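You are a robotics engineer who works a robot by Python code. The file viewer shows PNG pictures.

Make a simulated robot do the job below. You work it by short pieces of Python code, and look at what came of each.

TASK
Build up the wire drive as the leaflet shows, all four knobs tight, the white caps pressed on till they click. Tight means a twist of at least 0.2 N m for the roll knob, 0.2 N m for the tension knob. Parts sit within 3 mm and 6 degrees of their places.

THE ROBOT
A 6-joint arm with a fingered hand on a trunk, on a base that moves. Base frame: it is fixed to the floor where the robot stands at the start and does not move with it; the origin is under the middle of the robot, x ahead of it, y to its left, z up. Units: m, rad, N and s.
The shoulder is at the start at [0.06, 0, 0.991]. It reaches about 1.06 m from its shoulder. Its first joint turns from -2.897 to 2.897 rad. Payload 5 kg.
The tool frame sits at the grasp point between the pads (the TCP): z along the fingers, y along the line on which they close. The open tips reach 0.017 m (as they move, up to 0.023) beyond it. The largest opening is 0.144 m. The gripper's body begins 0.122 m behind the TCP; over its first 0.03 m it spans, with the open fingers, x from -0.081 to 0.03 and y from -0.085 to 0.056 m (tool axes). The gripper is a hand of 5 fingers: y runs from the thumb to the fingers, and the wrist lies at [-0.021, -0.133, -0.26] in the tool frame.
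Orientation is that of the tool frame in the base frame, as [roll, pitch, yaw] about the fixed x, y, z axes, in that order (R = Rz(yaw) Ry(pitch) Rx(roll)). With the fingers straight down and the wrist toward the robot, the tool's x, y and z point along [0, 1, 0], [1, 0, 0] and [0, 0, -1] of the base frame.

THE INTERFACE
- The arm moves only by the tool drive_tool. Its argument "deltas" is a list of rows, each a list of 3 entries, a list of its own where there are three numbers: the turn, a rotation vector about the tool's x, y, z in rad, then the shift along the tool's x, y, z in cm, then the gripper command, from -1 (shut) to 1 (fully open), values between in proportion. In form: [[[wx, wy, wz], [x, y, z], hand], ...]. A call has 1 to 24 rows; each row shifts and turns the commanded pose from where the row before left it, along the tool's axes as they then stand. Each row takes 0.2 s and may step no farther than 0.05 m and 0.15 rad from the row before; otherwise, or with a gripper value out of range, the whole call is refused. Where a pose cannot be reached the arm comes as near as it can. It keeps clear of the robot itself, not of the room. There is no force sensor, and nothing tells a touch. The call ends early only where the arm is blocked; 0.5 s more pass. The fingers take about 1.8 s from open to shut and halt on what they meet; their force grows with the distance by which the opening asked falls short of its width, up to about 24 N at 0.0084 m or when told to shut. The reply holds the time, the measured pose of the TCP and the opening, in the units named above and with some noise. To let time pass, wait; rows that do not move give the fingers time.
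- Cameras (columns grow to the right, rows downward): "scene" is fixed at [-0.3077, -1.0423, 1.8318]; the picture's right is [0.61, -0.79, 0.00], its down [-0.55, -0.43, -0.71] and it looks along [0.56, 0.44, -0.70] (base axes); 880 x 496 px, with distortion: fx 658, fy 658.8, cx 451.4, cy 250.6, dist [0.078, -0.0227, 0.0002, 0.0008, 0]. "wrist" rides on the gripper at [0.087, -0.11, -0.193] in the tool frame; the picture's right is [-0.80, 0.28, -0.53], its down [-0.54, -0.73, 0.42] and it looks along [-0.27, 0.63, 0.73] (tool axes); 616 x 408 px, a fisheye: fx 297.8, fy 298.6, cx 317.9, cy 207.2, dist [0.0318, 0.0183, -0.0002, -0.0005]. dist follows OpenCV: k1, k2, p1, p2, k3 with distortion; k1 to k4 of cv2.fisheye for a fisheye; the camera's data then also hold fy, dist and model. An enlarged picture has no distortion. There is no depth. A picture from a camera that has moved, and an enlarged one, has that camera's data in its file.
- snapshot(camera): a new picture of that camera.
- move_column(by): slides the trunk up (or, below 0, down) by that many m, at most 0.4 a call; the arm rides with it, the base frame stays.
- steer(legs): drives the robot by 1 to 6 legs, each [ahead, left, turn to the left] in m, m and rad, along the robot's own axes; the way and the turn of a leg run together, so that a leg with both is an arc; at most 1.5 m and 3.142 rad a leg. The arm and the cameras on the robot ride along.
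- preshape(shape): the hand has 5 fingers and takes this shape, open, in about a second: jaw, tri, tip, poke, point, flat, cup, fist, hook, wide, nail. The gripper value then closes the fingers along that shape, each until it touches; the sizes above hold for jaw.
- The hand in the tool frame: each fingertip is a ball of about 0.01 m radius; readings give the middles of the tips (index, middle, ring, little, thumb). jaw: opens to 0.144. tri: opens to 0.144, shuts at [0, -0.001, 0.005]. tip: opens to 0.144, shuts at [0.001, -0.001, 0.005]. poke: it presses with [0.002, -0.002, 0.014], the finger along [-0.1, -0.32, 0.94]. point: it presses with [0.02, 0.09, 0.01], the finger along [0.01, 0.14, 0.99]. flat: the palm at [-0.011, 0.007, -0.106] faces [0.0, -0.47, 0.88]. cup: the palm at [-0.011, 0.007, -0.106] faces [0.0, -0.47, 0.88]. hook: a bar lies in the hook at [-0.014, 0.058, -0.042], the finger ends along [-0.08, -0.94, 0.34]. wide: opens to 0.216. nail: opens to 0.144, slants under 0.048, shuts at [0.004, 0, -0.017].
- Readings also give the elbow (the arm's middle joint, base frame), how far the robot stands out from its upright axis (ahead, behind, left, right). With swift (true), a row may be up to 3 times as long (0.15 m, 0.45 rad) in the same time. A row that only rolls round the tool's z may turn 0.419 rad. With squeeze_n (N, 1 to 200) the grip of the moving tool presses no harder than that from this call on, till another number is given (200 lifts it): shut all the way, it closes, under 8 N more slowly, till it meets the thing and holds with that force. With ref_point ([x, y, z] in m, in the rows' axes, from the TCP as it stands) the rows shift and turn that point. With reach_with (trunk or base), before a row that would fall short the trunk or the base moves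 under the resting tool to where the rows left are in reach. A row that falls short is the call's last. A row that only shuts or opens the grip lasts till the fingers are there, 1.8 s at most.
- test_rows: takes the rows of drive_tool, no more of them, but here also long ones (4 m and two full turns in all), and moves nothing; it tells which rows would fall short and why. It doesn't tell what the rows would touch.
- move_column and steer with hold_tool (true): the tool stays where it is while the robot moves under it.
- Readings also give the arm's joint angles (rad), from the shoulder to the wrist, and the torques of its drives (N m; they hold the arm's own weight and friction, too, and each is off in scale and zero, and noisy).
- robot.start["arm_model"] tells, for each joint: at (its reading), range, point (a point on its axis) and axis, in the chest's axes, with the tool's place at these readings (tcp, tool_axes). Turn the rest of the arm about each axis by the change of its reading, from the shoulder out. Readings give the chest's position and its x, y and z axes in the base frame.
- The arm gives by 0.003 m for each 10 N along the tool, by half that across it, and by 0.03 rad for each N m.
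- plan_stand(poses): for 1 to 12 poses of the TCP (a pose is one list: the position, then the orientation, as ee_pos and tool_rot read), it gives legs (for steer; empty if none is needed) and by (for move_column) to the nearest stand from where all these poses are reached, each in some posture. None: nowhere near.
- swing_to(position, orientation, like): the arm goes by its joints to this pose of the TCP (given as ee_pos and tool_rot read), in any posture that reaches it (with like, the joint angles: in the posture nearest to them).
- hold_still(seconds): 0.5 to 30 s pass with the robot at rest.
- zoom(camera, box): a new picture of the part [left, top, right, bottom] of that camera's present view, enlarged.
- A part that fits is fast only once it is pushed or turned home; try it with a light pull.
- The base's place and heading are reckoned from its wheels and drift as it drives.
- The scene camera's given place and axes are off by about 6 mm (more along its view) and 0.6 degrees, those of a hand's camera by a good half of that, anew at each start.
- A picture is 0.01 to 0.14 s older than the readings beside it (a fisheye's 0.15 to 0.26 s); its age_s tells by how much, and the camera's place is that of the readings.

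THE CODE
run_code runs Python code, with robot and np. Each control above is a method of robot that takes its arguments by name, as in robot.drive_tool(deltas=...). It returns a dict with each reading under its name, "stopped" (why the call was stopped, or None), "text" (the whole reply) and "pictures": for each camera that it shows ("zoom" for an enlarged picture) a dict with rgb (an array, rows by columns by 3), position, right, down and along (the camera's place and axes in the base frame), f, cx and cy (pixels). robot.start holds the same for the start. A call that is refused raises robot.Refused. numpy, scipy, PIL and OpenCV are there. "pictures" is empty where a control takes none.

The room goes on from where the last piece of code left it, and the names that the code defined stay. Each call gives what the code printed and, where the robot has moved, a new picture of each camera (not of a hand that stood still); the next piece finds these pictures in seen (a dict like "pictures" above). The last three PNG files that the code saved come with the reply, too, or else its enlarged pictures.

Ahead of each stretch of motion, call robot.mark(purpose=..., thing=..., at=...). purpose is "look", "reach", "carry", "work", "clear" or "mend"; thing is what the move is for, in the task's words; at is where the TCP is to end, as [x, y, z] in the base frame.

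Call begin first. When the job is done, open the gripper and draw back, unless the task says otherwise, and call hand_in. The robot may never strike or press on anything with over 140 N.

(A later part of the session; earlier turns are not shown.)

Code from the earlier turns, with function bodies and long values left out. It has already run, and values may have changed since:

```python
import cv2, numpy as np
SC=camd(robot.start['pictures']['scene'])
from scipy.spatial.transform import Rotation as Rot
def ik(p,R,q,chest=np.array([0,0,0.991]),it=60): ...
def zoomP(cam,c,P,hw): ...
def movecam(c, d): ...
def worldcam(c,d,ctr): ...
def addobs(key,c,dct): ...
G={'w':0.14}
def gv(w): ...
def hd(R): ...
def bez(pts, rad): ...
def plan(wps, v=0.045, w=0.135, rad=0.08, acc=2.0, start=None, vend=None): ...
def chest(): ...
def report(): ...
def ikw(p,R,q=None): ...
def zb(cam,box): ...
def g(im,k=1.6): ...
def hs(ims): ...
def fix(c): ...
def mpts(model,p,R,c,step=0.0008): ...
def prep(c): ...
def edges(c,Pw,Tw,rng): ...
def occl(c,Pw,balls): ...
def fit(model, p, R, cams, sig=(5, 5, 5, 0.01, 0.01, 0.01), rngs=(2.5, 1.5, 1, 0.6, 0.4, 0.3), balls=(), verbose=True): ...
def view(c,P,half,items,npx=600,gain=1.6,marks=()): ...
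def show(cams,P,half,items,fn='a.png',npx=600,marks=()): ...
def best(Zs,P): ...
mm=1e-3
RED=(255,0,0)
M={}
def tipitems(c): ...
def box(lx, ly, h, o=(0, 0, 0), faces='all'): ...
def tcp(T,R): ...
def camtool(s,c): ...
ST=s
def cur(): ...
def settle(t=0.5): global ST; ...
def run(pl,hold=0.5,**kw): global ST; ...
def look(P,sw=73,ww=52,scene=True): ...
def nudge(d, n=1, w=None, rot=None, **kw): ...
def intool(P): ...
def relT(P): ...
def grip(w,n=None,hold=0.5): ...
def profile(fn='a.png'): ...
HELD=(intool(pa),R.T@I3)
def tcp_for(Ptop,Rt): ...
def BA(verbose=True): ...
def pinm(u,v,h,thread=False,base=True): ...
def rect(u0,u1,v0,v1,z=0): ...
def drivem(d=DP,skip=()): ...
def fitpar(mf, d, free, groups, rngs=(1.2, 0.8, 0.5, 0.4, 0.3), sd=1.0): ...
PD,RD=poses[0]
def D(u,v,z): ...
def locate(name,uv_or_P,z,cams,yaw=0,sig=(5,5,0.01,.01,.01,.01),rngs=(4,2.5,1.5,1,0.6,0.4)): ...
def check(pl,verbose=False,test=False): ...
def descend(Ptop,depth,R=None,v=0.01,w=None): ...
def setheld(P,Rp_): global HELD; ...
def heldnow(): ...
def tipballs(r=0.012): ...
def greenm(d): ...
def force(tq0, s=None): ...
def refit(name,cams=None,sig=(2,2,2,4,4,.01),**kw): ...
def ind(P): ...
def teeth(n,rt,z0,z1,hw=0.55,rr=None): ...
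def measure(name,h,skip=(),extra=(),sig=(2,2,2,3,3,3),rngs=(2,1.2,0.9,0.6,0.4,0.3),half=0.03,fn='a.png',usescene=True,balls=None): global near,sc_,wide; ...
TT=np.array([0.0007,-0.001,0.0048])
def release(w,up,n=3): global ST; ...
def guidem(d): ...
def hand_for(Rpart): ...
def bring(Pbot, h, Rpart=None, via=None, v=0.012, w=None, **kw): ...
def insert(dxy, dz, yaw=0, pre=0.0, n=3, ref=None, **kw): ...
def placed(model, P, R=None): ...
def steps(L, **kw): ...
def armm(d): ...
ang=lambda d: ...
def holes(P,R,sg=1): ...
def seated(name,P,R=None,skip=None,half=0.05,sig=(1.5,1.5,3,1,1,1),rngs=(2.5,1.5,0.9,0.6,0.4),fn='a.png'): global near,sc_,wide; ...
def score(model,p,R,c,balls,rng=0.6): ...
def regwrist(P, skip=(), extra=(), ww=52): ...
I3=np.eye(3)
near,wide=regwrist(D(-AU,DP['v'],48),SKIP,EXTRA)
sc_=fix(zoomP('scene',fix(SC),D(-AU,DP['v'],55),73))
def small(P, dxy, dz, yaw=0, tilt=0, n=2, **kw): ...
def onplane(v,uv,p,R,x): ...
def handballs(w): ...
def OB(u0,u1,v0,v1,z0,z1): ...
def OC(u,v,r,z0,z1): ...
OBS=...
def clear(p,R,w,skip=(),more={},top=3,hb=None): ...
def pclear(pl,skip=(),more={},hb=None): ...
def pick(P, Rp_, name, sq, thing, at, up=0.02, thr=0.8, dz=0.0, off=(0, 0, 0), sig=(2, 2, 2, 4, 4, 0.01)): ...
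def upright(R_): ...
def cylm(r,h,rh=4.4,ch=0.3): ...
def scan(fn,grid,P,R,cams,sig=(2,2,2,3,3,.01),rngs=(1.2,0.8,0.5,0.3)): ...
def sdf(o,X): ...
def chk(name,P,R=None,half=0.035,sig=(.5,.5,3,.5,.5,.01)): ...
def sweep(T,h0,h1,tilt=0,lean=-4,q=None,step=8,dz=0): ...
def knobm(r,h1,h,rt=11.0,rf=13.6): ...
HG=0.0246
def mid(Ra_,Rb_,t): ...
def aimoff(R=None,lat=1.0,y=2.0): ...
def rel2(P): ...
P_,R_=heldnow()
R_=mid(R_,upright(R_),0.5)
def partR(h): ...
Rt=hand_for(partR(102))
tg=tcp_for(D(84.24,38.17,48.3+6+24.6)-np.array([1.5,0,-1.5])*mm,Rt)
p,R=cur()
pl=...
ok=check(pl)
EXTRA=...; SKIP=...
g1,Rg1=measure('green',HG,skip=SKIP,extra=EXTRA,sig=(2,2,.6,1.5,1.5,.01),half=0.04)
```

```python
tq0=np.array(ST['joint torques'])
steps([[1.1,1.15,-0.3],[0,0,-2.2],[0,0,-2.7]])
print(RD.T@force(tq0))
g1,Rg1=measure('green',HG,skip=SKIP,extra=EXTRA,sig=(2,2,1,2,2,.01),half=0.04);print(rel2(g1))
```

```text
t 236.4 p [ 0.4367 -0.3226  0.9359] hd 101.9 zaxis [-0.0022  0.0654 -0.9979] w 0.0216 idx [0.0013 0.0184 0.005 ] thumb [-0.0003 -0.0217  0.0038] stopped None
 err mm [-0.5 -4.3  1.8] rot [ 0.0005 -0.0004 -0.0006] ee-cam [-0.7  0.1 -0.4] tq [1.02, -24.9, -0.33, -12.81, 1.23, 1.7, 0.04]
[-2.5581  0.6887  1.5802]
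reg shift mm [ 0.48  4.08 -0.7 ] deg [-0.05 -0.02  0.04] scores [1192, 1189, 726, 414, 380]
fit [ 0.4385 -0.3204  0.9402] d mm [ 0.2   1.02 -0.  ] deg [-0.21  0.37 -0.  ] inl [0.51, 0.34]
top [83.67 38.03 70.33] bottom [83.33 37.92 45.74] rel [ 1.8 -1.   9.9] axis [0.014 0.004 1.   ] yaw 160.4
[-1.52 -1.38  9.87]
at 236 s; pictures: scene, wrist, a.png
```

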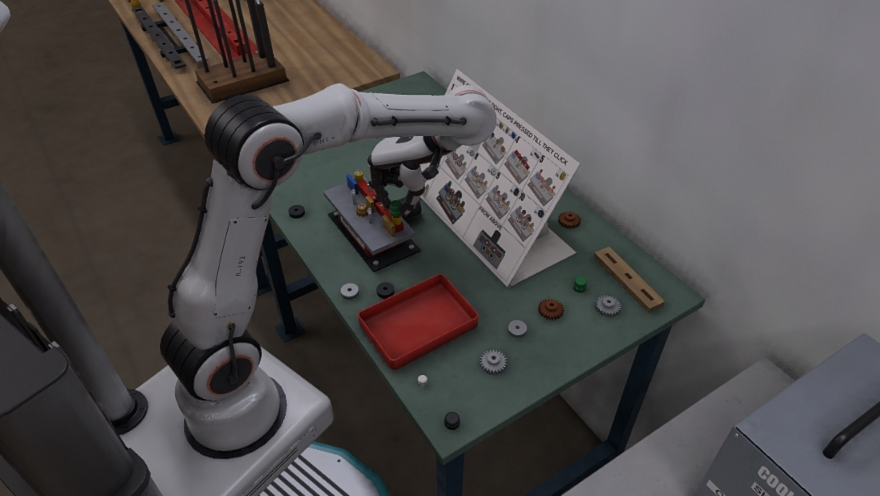

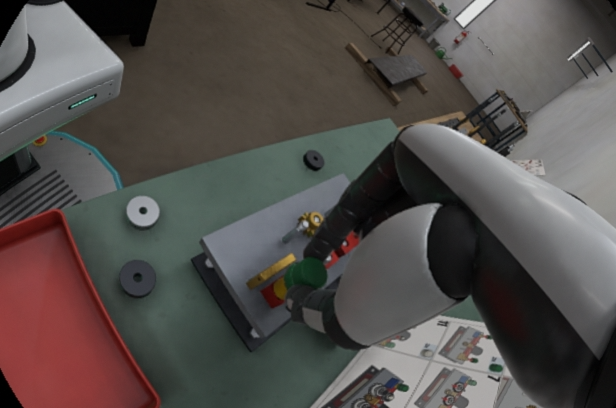

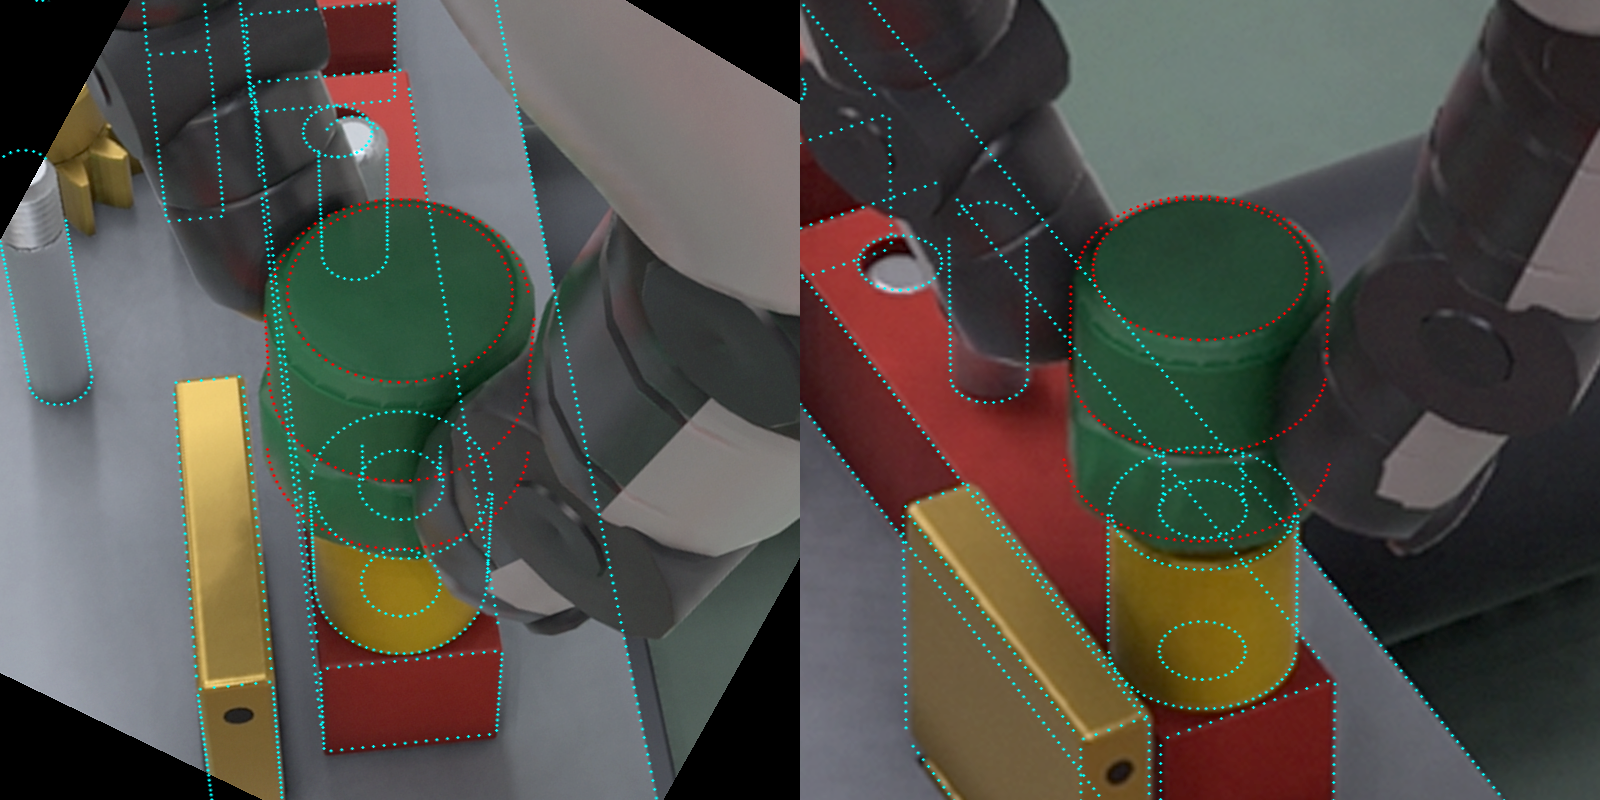

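```python
steps([[-0.7,0.1,-1.0],[0,0,-1.8]])
print(RD.T@force(tq0))
g1,Rg1=measure('green',HG,skip=SKIP,extra=EXTRA,sig=(2,2,1,2,2,.01),half=0.04);print(rel2(g1))
```

```text
t 237.6 p [ 0.4371 -0.3208  0.9359] hd 101.8 zaxis [ 0.0015  0.0668 -0.9978] w 0.0217 idx [0.0013 0.0184 0.005 ] thumb [-0.0003 -0.0217  0.0038] stopped None
 err mm [-0.4 -2.9  3.5] rot [ 0.0024 -0.0033 -0.0021] ee-cam [-1.4 -1.6 -0.8] tq [-0.35, -22.29, -0.58, -10.56, 0.78, 1.75, 0.07]
[-1.0041  3.0402  6.7734]
reg shift mm [-0.13  2.34 -1.09] deg [-0.14  0.06  0.07] scores [1237, 1226, 562, 426, 384]
fit [ 0.4385 -0.3205  0.9403] d mm [ 0.27 -0.15  0.46] deg [-0.    0.43  0.  ] inl [0.49, 0.37]
top [83.76 38.06 70.44] bottom [83.46 37.83 45.84] rel [ 2.  -1.2 10.3] axis [0.012 0.009 1.   ] yaw 160.4
[-1.73 -1.58 10.34]
at 238 s; pictures: scene, wrist, a.png
```

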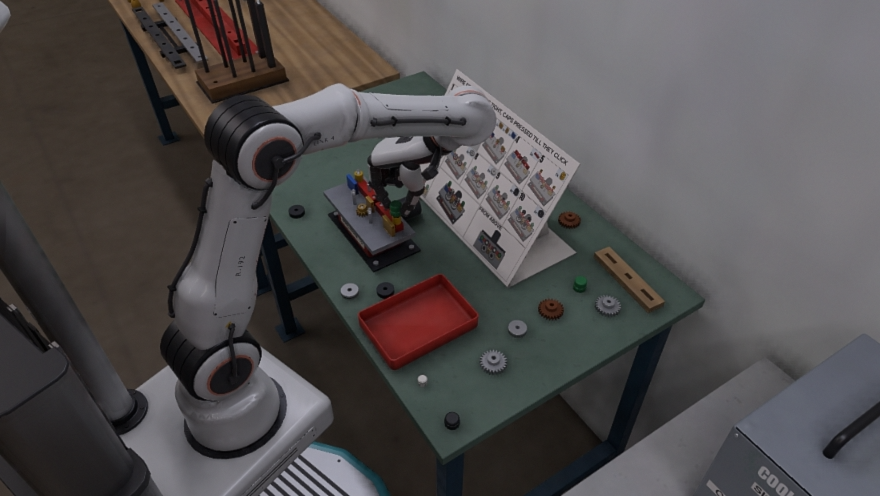

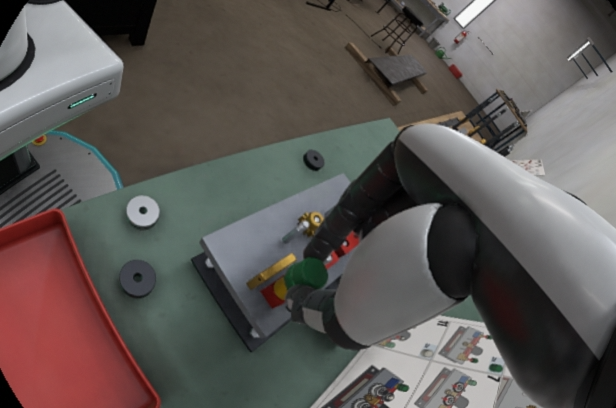

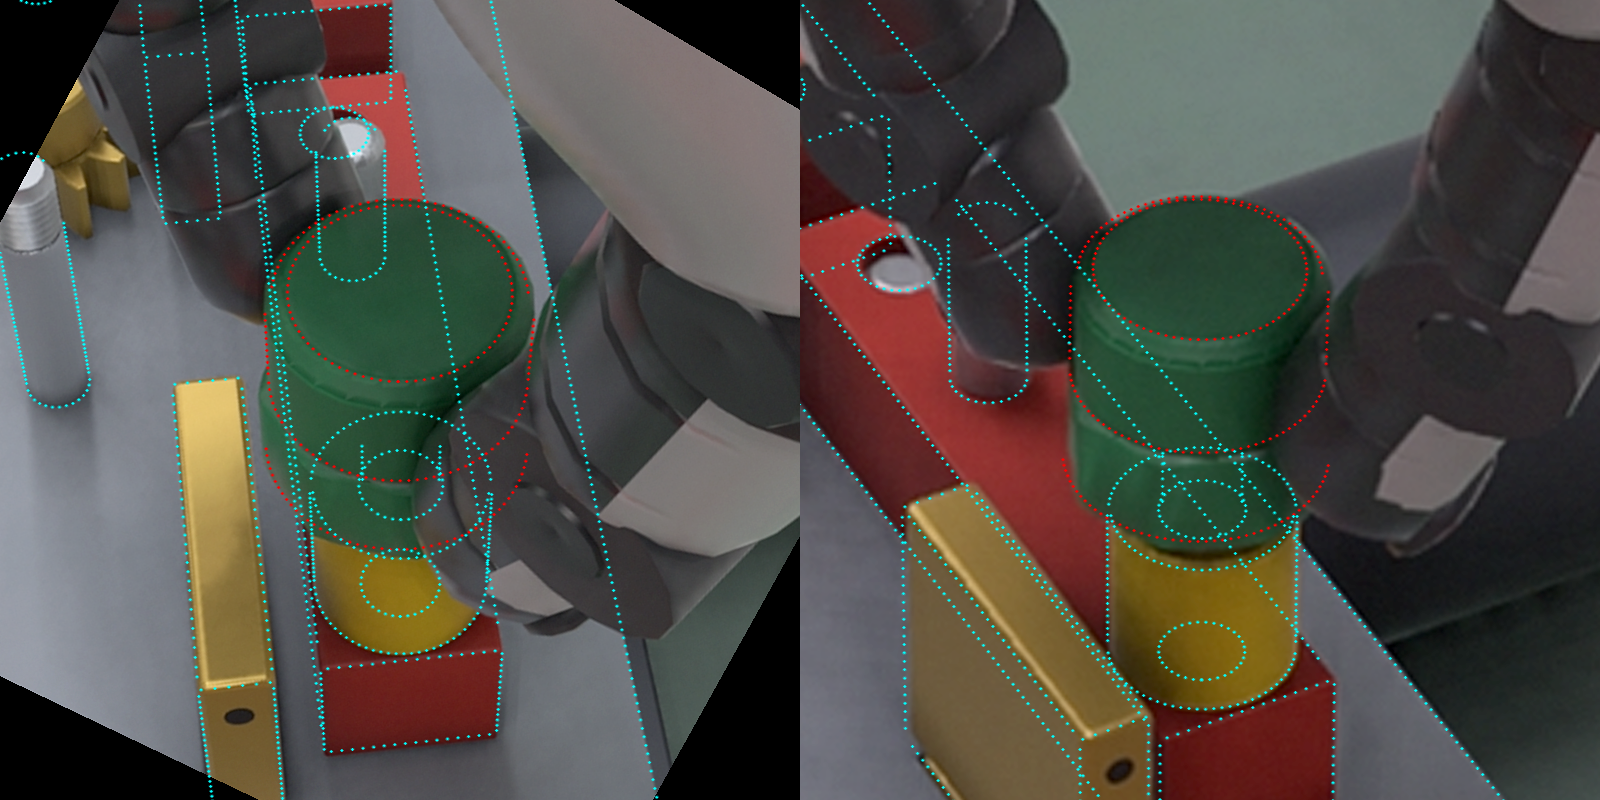

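```python
def turnplan(deg,dz=0,lat=-1.2,y=-2.4,shift=(0,0),w=0.125,centre=None,width=None):
    # turn about the upright through the held knob (clockwise is negative); dz and shift (drive axes) in mm, spread over the turn
    p,R=cur();C=p+R@TT+aimoff(R,lat,y) if centre is None else np.array(centre)
    T=abs(np.radians(deg))/w;n=max(2,int(np.ceil(T+1.5)));k=np.arange(n)+0.5;sp=np.minimum(1,np.minimum(k,n-k)/1.5);s=np.r_[0,np.cumsum(sp/sp.sum())]
    PP=[];RM=[]
    for i,t in enumerate(s):
        Q=Rot.from_rotvec(RD[:,2]*np.radians(deg)*t).as_matrix();PP.append(C+Q@(p-C)+RD@np.array([shift[0]*min(1,i/2),shift[1]*min(1,i/2),dz*t])*mm);RM.append(Q@R)
    wd=G['w'] if width is None else width
    rows=[[Rot.from_matrix(RM[i].T@RM[i+1]).as_rotvec().round(6).tolist(),(100*RM[i].T@(PP[i+1]-PP[i])).round(4).tolist(),gv(wd)] for i in range(n)]
    return dict(rows=rows,P=np.array(PP),R=np.array(RM),w=wd)
robot.mark(purpose='work',thing='right green tension knob',at=list(D(84.24,38.17,58)))
pl=turnplan(-88,dz=0,shift=(-0.2,0.7));check(pl);pclear(pl)
run(pl)
g1,Rg1=measure('green',HG,skip=SKIP,extra=EXTRA,sig=(2,2,2,2,2,.01),half=0.04,rngs=(3,2,1.2,0.9,0.6,0.4,0.3));print(rel2(g1))
```

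```text
rows 14 ikerr 0.0000 maxdq 0.30 sv 0.049 q4 1.68..2.26 q [ 0.01 -0.2   0.    2.26  0.26  0.48 -0.67] leaf ('tip', np.float64(0.152))
least clearance [((5.6, 'thumb', 'tR'), 13), ((5.7, 'thumb', 'tR'), 11), ((5.7, 'thumb', 'tR'), 11)]
t 241.2 p [ 0.4377 -0.3231  0.9355] hd 14.4 zaxis [ 0.0522  0.0012 -0.9986] w 0.0202 idx [0.0023 0.0176 0.006 ] thumb [ 0.0021 -0.023   0.0047] stopped None
 err mm [-4.  -3.   0.7] rot [-0.0025  0.0079  0.0093] ee-cam [ 0.6 -0.2  1.4] tq [0.99, -13.34, -0.44, -16.37, 0.04, -2.59, -0.08]
reg shift mm [ 4.7   2.35 -1.76] deg [-0.15 -0.37 -0.03] scores [1555, 1554, 1554, 1554, 1541]
fit [ 0.4388 -0.3211  0.9391] d mm [-1.65  1.27 -0.09] deg [0.32 0.37 0.  ] inl [0.57, 0.26]
top [84.2  38.57 69.3 ] bottom [84.01 38.67 44.7 ] rel [-2.7 -0.8 10.3] axis [ 0.008 -0.004  1.   ] yaw 72.9
[-0.07 -2.79 10.27]
at 241 s; pictures: scene, wrist, a.png
```

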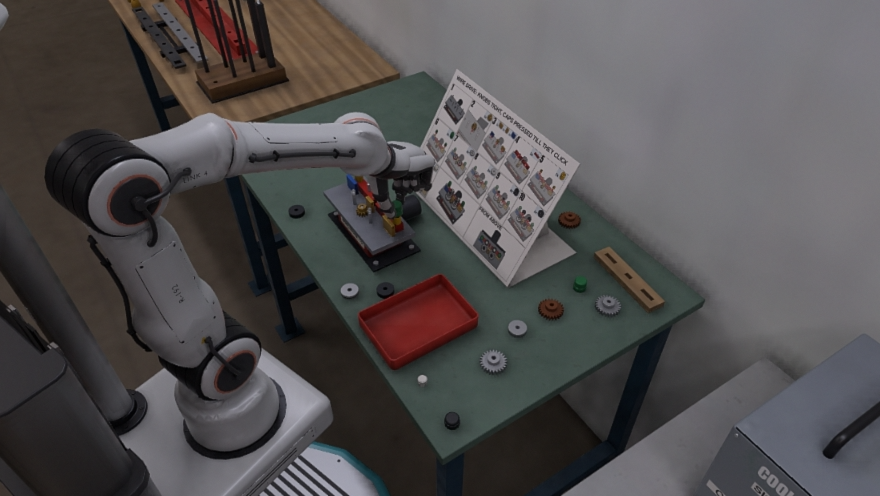

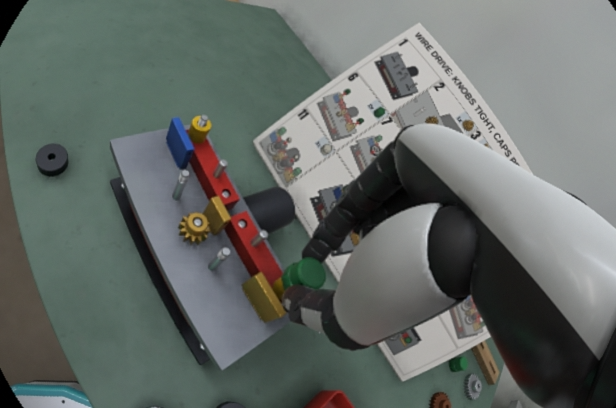

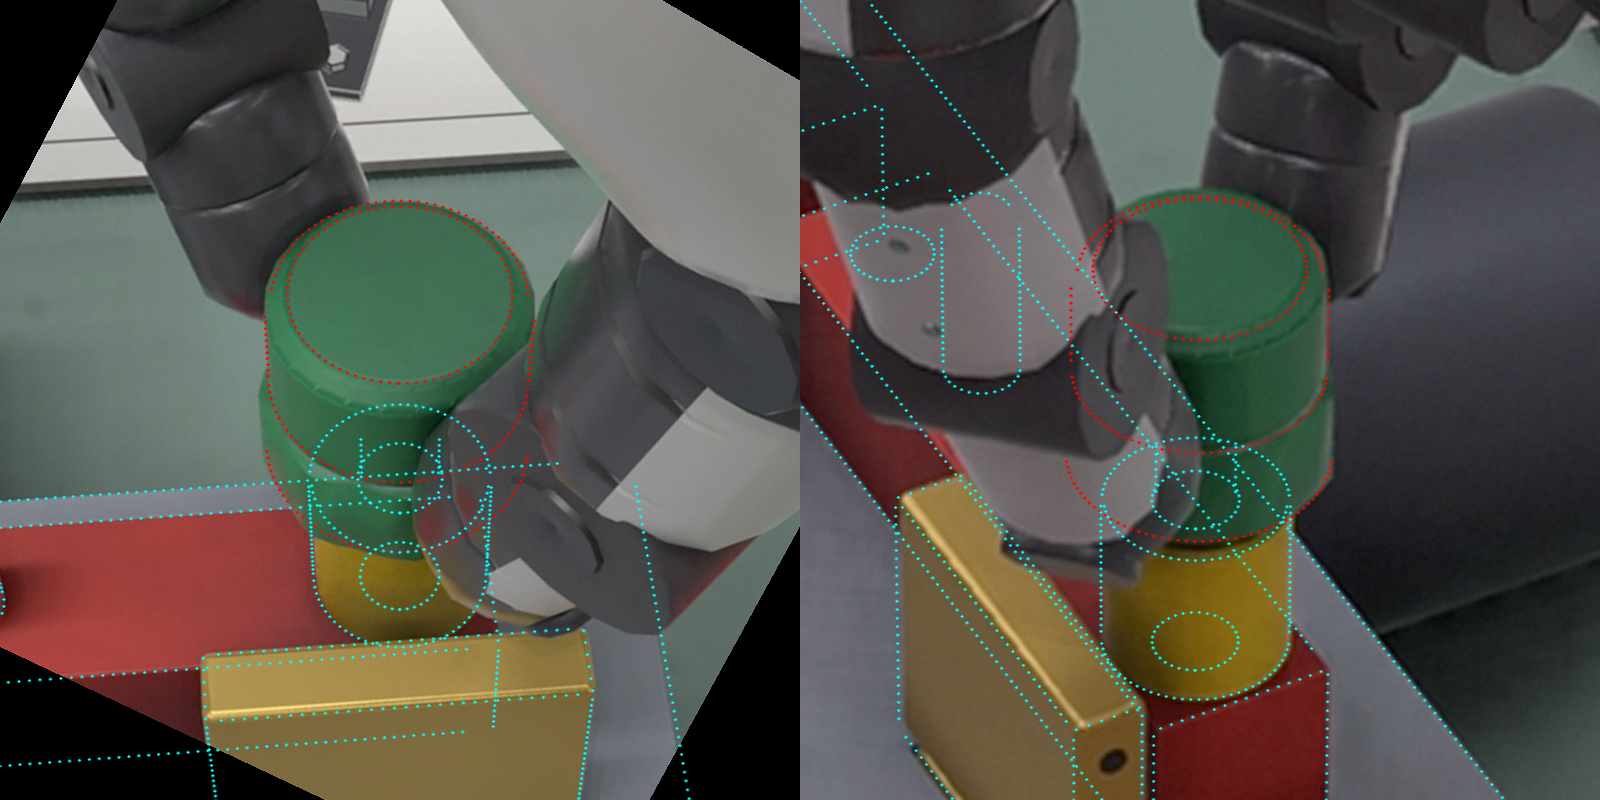

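```python
def knobz(name,u,v,z0,c=None,show_=True):
    P=D(u,v,z0);c=fix(zoomP('scene',fix(SC),P,73)) if c is None else c
    m=M[name][:3];best_=None
    for dz in (-1.5,-0.7,0,0.7,1.5):
        P_,R_=fit(m,P+[0,0,dz*mm],RD,[c],sig=(.02,.02,3,.01,.01,.01),rngs=(1,0.6,0.4),balls=tipballs(0.0105),verbose=False);s=score(m,P_,R_,c,tipballs(0.0105))
        if best_ is None or s>best_[0]:best_=(s,P_)
    print('knob top z %.2f score %.0f'%(ind(best_[1])[2],best_[0]));return best_[1],c
P_,c=knobz('green',84.24,38.17,70)
P2,_=fit(M['green'][:3],P_,RD,[near],sig=(.02,.02,3,.01,.01,.01),rngs=(1.5,1,0.6,0.4),balls=tipballs(0.0105));print(ind(P2))
show([near,c],P_-[0,0,0.015],0.035,[(M['green'],P_,RD,RED)],npx=700)
```

```text
knob top z 70.92 score 64
fit [ 0.4384 -0.321   0.9396] d mm [ 0.    0.   -1.13] deg [ 0. -0. -0.] inl [0.77]
[84.2374 38.1708 69.7898]
at 241 s; pictures: a.png
```

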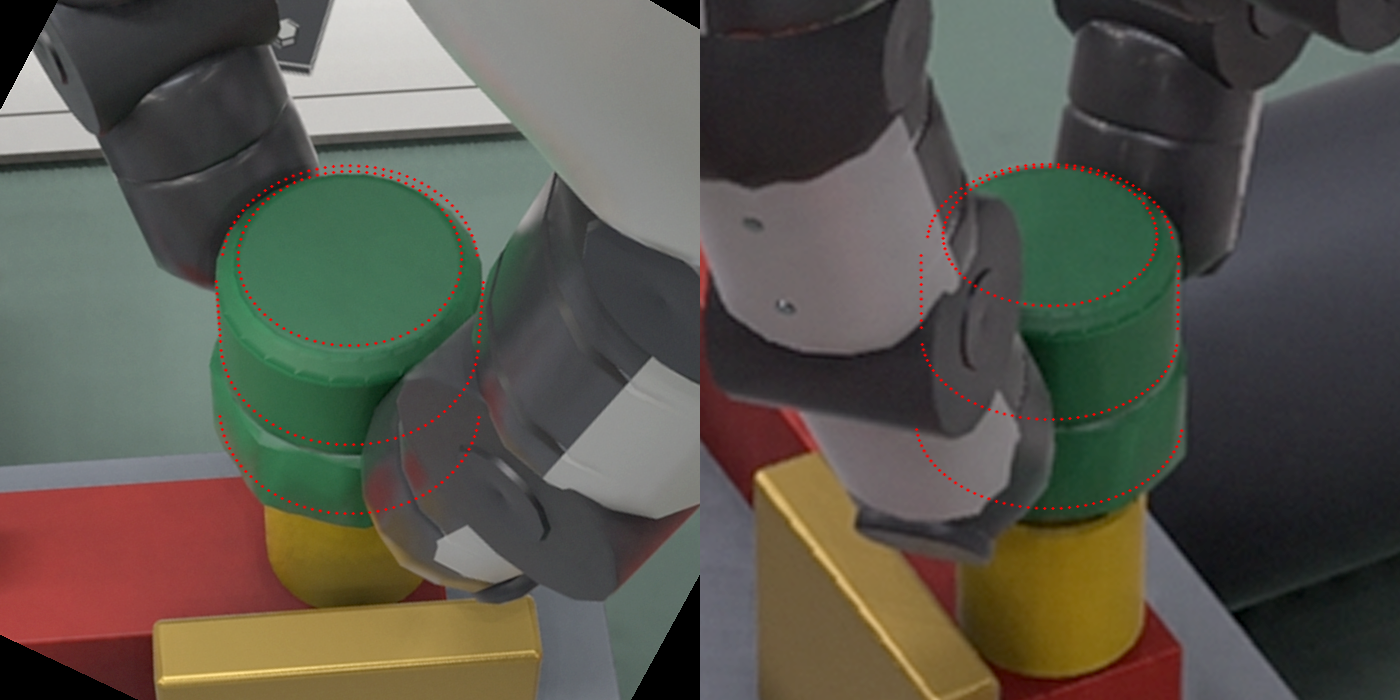

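```python
M['green']=knobm(12.8,13.4,25.6,10.6,13.5);HG=0.0256
pl=turnplan(-226,dz=-0.8,shift=(-0.5,0));ok=check(pl);pclear(pl,skip=['tR'])
print(len(pl['rows']))
pl1=pl
print(robot.test_rows(deltas=[[ (np.array(Rot.from_matrix(pl['R'][i].T@pl['R'][min(i+2,len(pl['R'])-1)]).as_rotvec())).tolist(),(100*pl['R'][i].T@(pl['P'][min(i+2,len(pl['R'])-1)]-pl['P'][i])).tolist(),-1] for i in range(0,len(pl['rows']),2)])['text'][:500])
```

```text
rows 34 ikerr 0.0000 maxdq 0.40 sv 0.044 q4 1.26..2.27 q [ 0.02  0.55  0.    1.34 -0.52  2.37  2.77] leaf ('wrist', np.float64(0.116))
least clearance [((9.5, 'thumb', 'slR'), 5), ((9.5, 'thumb', 'slR'), 6), ((9.5, 'thumb', 'slR'), 6)]
34
every row is in reach
fingertips at the last pose, as now bent (base frame): [[0.417, -0.315, 0.927], [0.446, -0.319, 1.015], [0.462, -0.301, 1.025], [0.472, -0.289, 1.033], [0.452, -0.337, 0.927]]
at 241 s; pictures: scene, wrist
```

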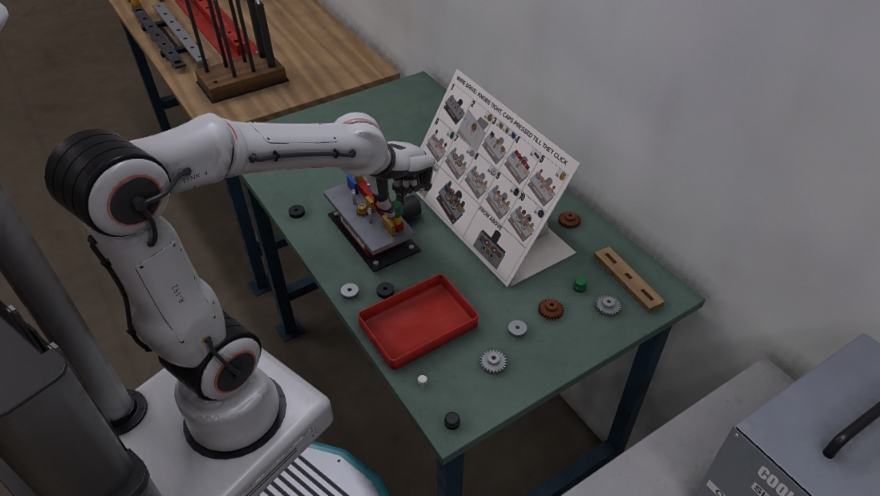

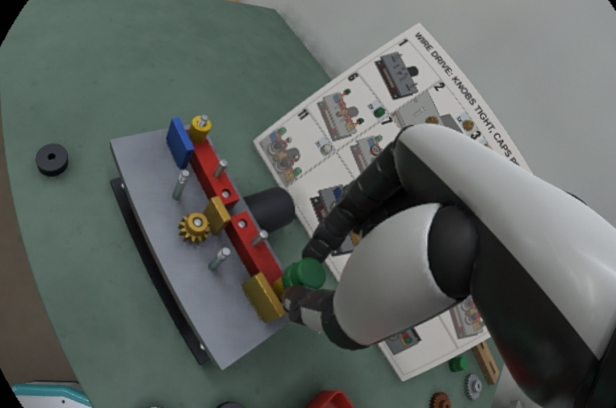

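```python
def kstat(name,u,v,z0,half=0.035):
    global near,sc_,wide
    near,wide=regwrist(D(u,v,z0-10),SKIP,EXTRA)
    P_,sc_=knobz(name,u,v,z0)
    P2,_=fit(M[name][:4],D(u,v,z0),RD,[near],sig=(.02,.02,3,.01,.01,.01),rngs=(2.5,1.5,1,0.6,0.4),balls=tipballs(0.0105),verbose=False);print('wrist z %.2f'%ind(P2)[2],'in hand lat,y,z',rel2(P2))
    show([near,sc_],P2-[0,0,0.015],half,[(M[name],P2,RD,RED)],npx=700);setheld(P2,RD);return P2
pl=turnplan(-140,dz=-0.5,shift=(-0.5,0));print(len(pl['rows']));run(pl)
P2=kstat('green',84.24,38.17,68.8)
```

```text
22
t 246.4 p [ 0.4369 -0.325   0.935 ] hd -125.8 zaxis [-0.0509 -0.0306 -0.9982] w 0.0205 idx [0.0005 0.017  0.0062] thumb [-0.0003 -0.0226  0.0042] stopped None
 err mm [-1.4 -0.5  1.7] rot [ 0.0019  0.0005 -0.0033] ee-cam [-0.3  1.3  1.4] tq [3.17, -25.49, -0.43, -10.47, -2.77, -0.37, 0.21]
reg shift mm [-0.49  0.13 -0.85] deg [0.04 0.38 0.28] scores [1074, 1074, 1068, 711, 329]
knob top z 69.70 score 27
wrist z 70.77 in hand lat,y,z [-1.22 -3.59 11.36]
at 246 s; pictures: scene, wrist, a.png
```

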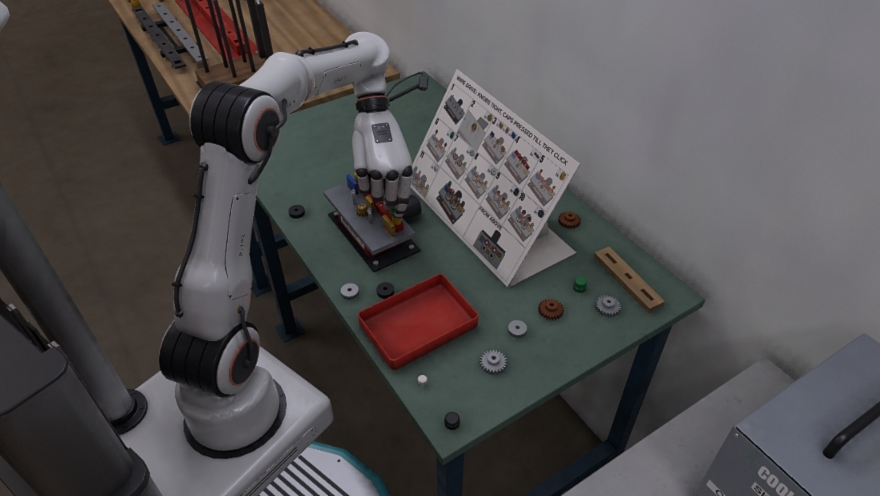

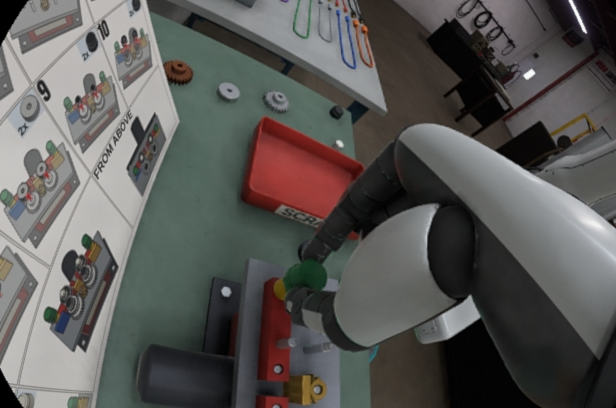

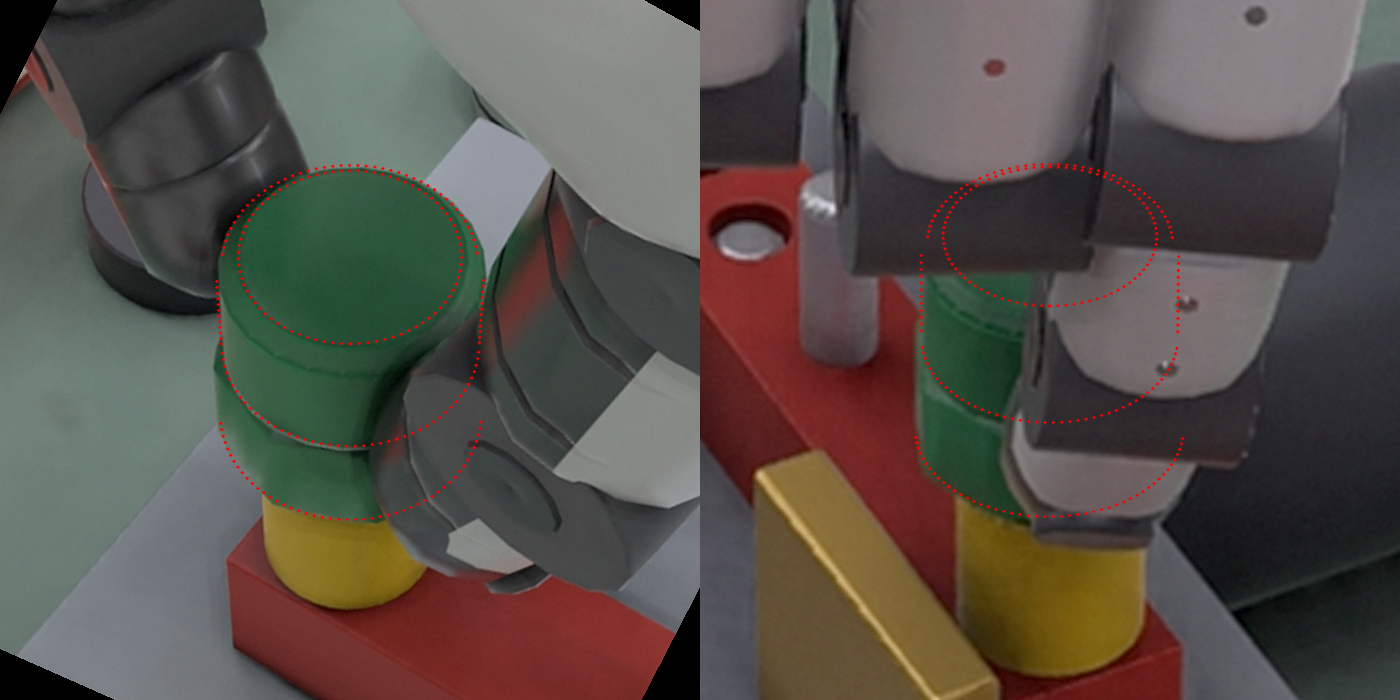

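```python
KL=[(228,near,sc_)]
pl=turnplan(-86,dz=0,shift=(-1.8,0));check(pl);run(pl)
P2=kstat('green',84.24,38.17,69.3);KL.append((314,near,sc_))
```

```text
rows 14 ikerr 0.0000 maxdq 0.14 sv 0.050 q4 1.26..1.46 q [ 0.02  0.54  0.    1.34 -0.52  2.38  2.76] leaf ('wrist', np.float64(0.117))
t 250.2 p [ 0.4354 -0.321   0.9349] hd 148.2 zaxis [-0.0274  0.0565 -0.998 ] w 0.0216 idx [0.0009 0.018  0.0045] thumb [ 0.0009 -0.0226  0.0041] stopped None
 err mm [ 0.1 -1.8  0.8] rot [-0.     -0.0105 -0.0065] ee-cam [-1.  -1.1  0.5] tq [0.34, -27.56, -0.22, -9.82, 0.47, 2.08, 0.17]
reg shift mm [-0.28  1.47 -1.41] deg [0.1  0.22 0.13] scores [844, 748, 718, 563, 285]
knob top z 69.69 score 87
wrist z 70.26 in hand lat,y,z [-1.04 -2.83 11.44]
at 250 s; pictures: scene, wrist, a.png
```

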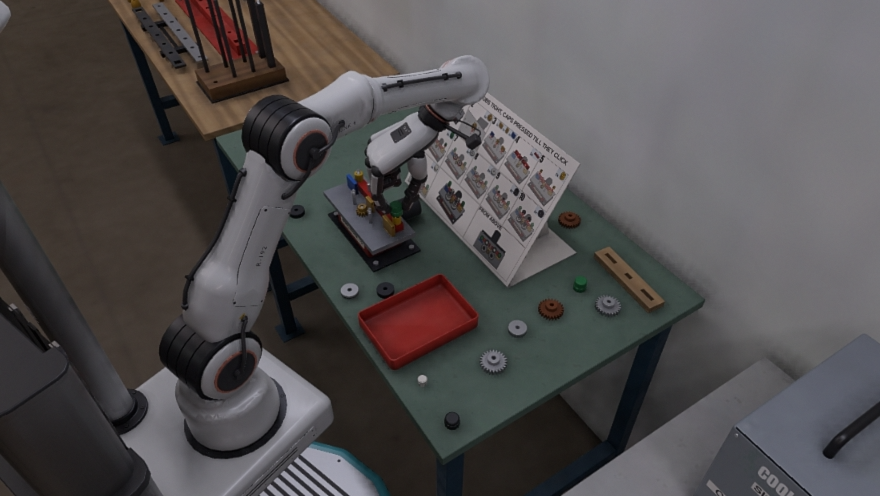

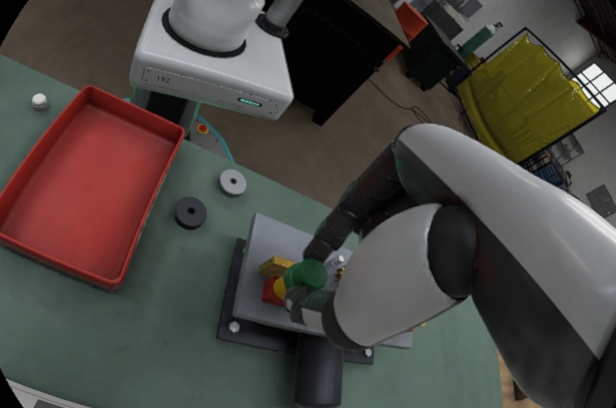

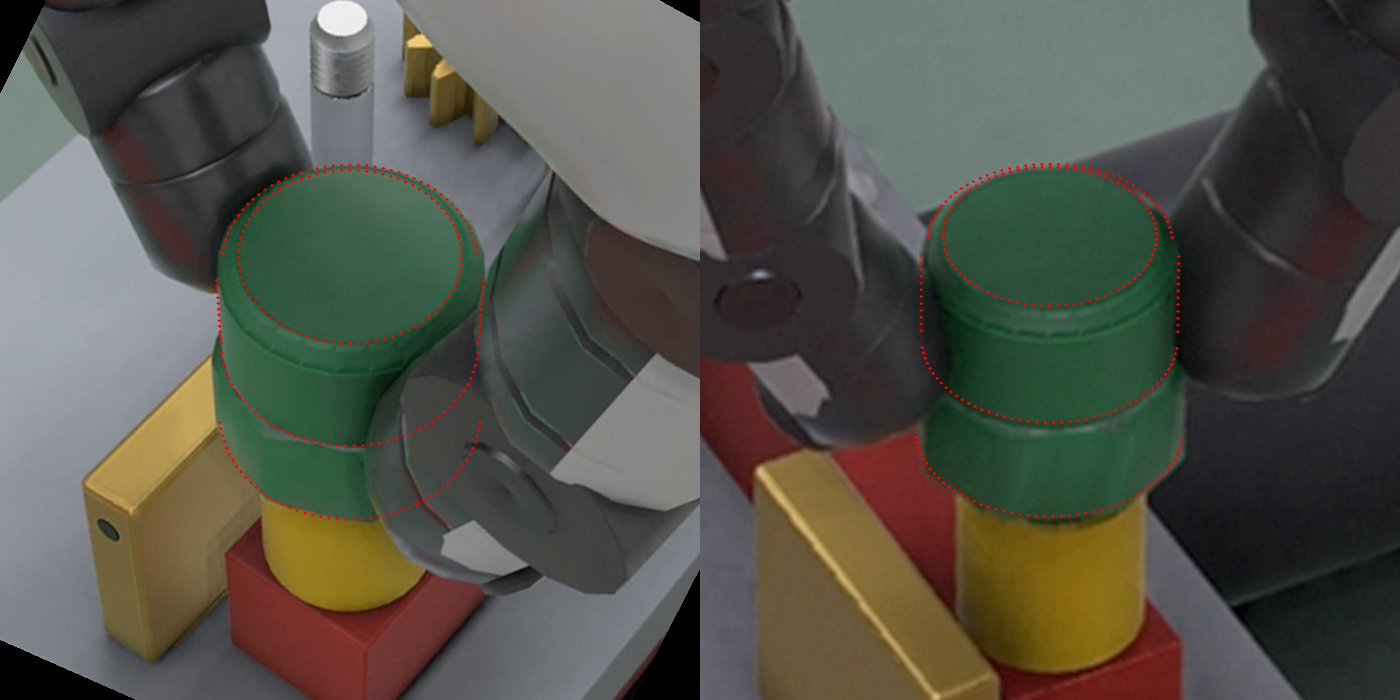

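```python
tq0=np.array(ST['joint torques'])
steps([[0,0,2.2],[0,0,2.2]])
print(RD.T@force(tq0))
P2=kstat('green',84.24,38.17,70.3);KL.append((314,near,sc_))
```

```text
t 251.3 p [ 0.434  -0.3221  0.9356] hd 148.2 zaxis [-0.0314  0.0557 -0.998 ] w 0.0215 idx [0.0009 0.018  0.0045] thumb [ 0.0015 -0.0228  0.0041] stopped None
 err mm [-1.1 -2.5 -2.3] rot [-0.0025  0.0002 -0.0011] ee-cam [ 1.9  1.2 -0.9] tq [0.5, -32.15, -0.18, -12.08, 0.77, 3.3, 0.35]
[-0.9202  0.7807 -9.6182]
reg shift mm [ 0.83  2.53 -1.26] deg [0.2  0.1  0.11] scores [828, 828, 828, 706, 298]
knob top z 69.68 score 84
wrist z 70.26 in hand lat,y,z [-1.23 -3.06 10.6 ]
at 251 s; pictures: scene, wrist, a.png
```

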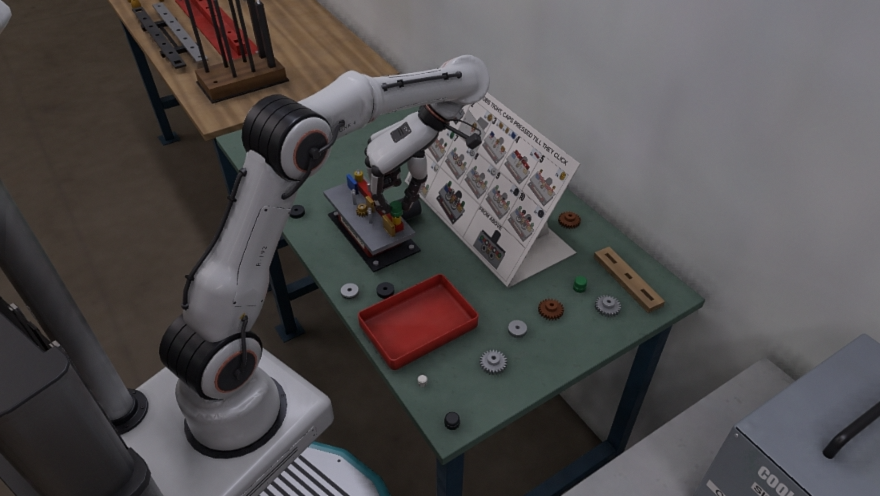

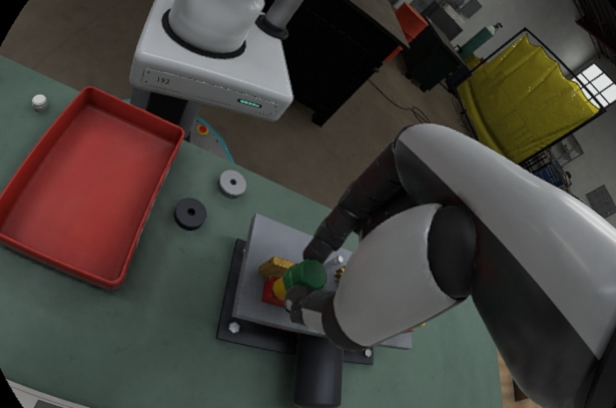

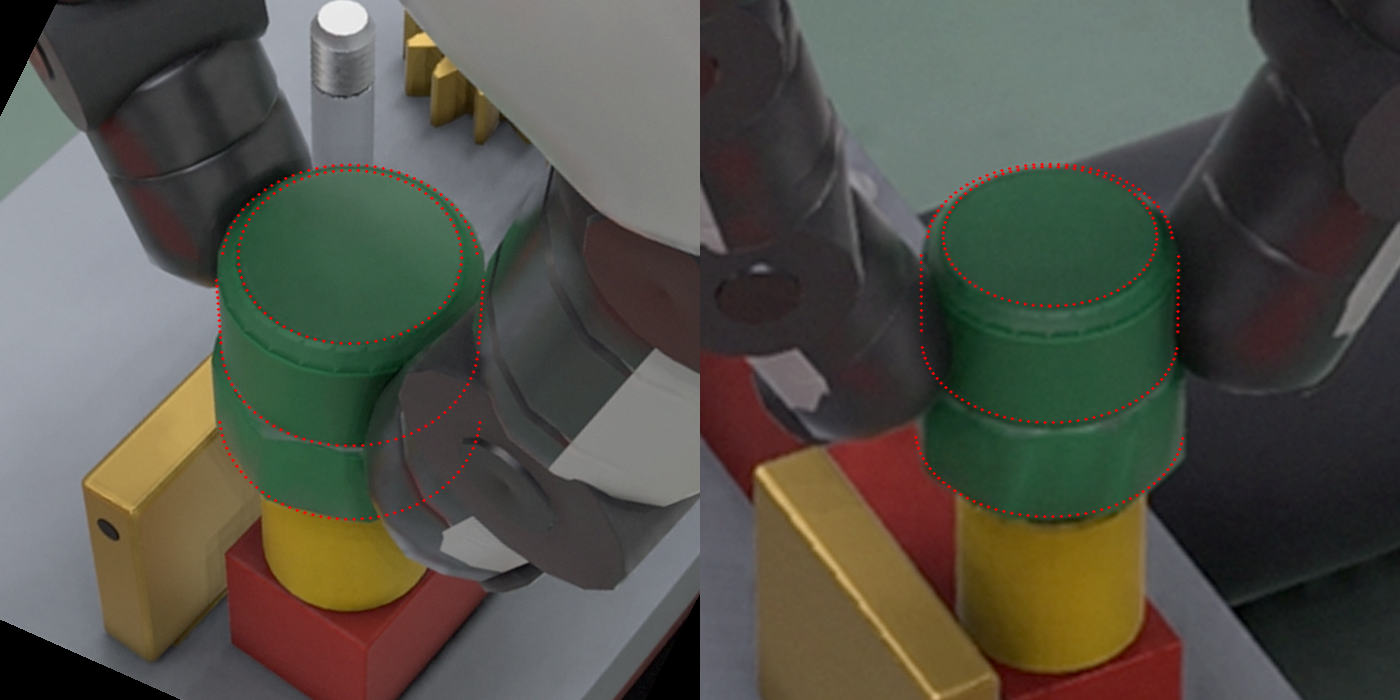

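```python
def turnplan2(deg,centre,dz=0,shift=(0,0,0),wmax=0.3,qmax=0.3,width=None,ramp=1.5):
    # turn about the upright through centre, with rows spaced so that no joint has to hurry
    p,R=cur();C=np.array(centre);cp,cR=chest();q=np.array(ST['joint angles']);N=int(abs(deg)/2)+2;ts=np.linspace(0,1,N);cost=[0]
    def pose(t):
        Q=Rot.from_rotvec(RD[:,2]*np.radians(deg)*t).as_matrix();k=min(1,t*abs(deg)/15)
        return C+Q@(p-C)+RD@(np.array(shift)*k+[0,0,dz*t])*mm,Q@R
    for t in ts[1:]:
        a,b=pose(t);q2,e,sv=ik(cR.T@(a-cp),cR.T@b,q,np.zeros(3));cost.append(max(np.abs(q2-q).max()/qmax if t>ts[1] else 0,abs(np.radians(deg))/(N-1)/wmax));q=q2
    s=np.cumsum(cost);n=max(2,int(np.ceil(s[-1]+ramp)));k=np.arange(n)+0.5;sp=np.minimum(1,np.minimum(k,n-k)/ramp);tt=np.interp(np.r_[0,np.cumsum(sp/sp.sum())]*s[-1],s,ts)
    PP,RM=zip(*[pose(t) for t in tt]);wd=G['w'] if width is None else width
    rows=[[Rot.from_matrix(RM[i].T@RM[i+1]).as_rotvec().round(6).tolist(),(100*RM[i].T@(PP[i+1]-PP[i])).round(4).tolist(),gv(wd)] for i in range(n)]
    return dict(rows=rows,P=np.array(PP),R=np.array(RM),w=wd)
OBS['kR']=OC(84.24,38.17,14,44,70)
KC=D(84.24,38.17,60)
pl=turnplan2(320,KC,wmax=0.3,qmax=0.36,width=0.042);check(pl);pclear(pl,skip=['tR'])
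print([round(np.linalg.norm(r[0]),2) for r in pl['rows']])
```

```text
rows 24 ikerr 0.0000 maxdq 0.35 sv 0.045 q4 1.27..2.27 q [ 0.15  0.34  0.    1.63  0.05  1.85 -2.78] leaf ('wrist', np.float64(0.119))
least clearance [((3.9, 'thumb', 'kR'), 0), ((3.9, 'thumb', 'kR'), 1), ((3.9, 'thumb', 'kR'), 2)]
[np.float64(0.1), np.float64(0.29), np.float64(0.29), np.float64(0.29), np.float64(0.29), np.float64(0.29), np.float64(0.29), np.float64(0.29), np.float64(0.29), np.float64(0.29), np.float64(0.29), np.float64(0.29), np.float64(0.22), np.float64(0.14), np.float64(0.11), np.float64(0.11), np.float64(0.12), np.float64(0.15), np.float64(0.2), np.float64(0.27), np.float64(0.29), np.float64(0.29), np.float64(0.29), np.float64(0.1)]
at 251 s; pictures: none, as the robot has not moved
```

```python
robot.mark(purpose='reach',thing='right green tension knob',at=list(KC))
release(0.042,0)
run(pl,swift=True)
P2=kstat('green',84.24,38.17,69.8);KL.append((314,near,sc_))
```

```text
t 258.9 p [ 0.4341 -0.3193  0.938 ] hd 107.9 zaxis [ 0.0097  0.0674 -0.9977] w 0.0437 idx [0.0001 0.0325 0.0058] thumb [ 0.0004 -0.0326  0.0035] stopped None
 err mm [-2.4 -1.7  3.6] rot [ 0.001   0.0011 -0.007 ] ee-cam [ 1.  -0.3  0.8] tq [-0.18, -25.29, -0.59, -13.95, 1.77, 2.08, 0.06]
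reg shift mm [ 2.02  3.34 -0.85] deg [-0.16 -0.04  0.1 ] scores [1389, 1387, 1387, 1373, 848]
knob top z 69.74 score 82
wrist z 70.26 in hand lat,y,z [-1.15 -4.76  7.85]
at 259 s; pictures: scene, wrist, a.png
```

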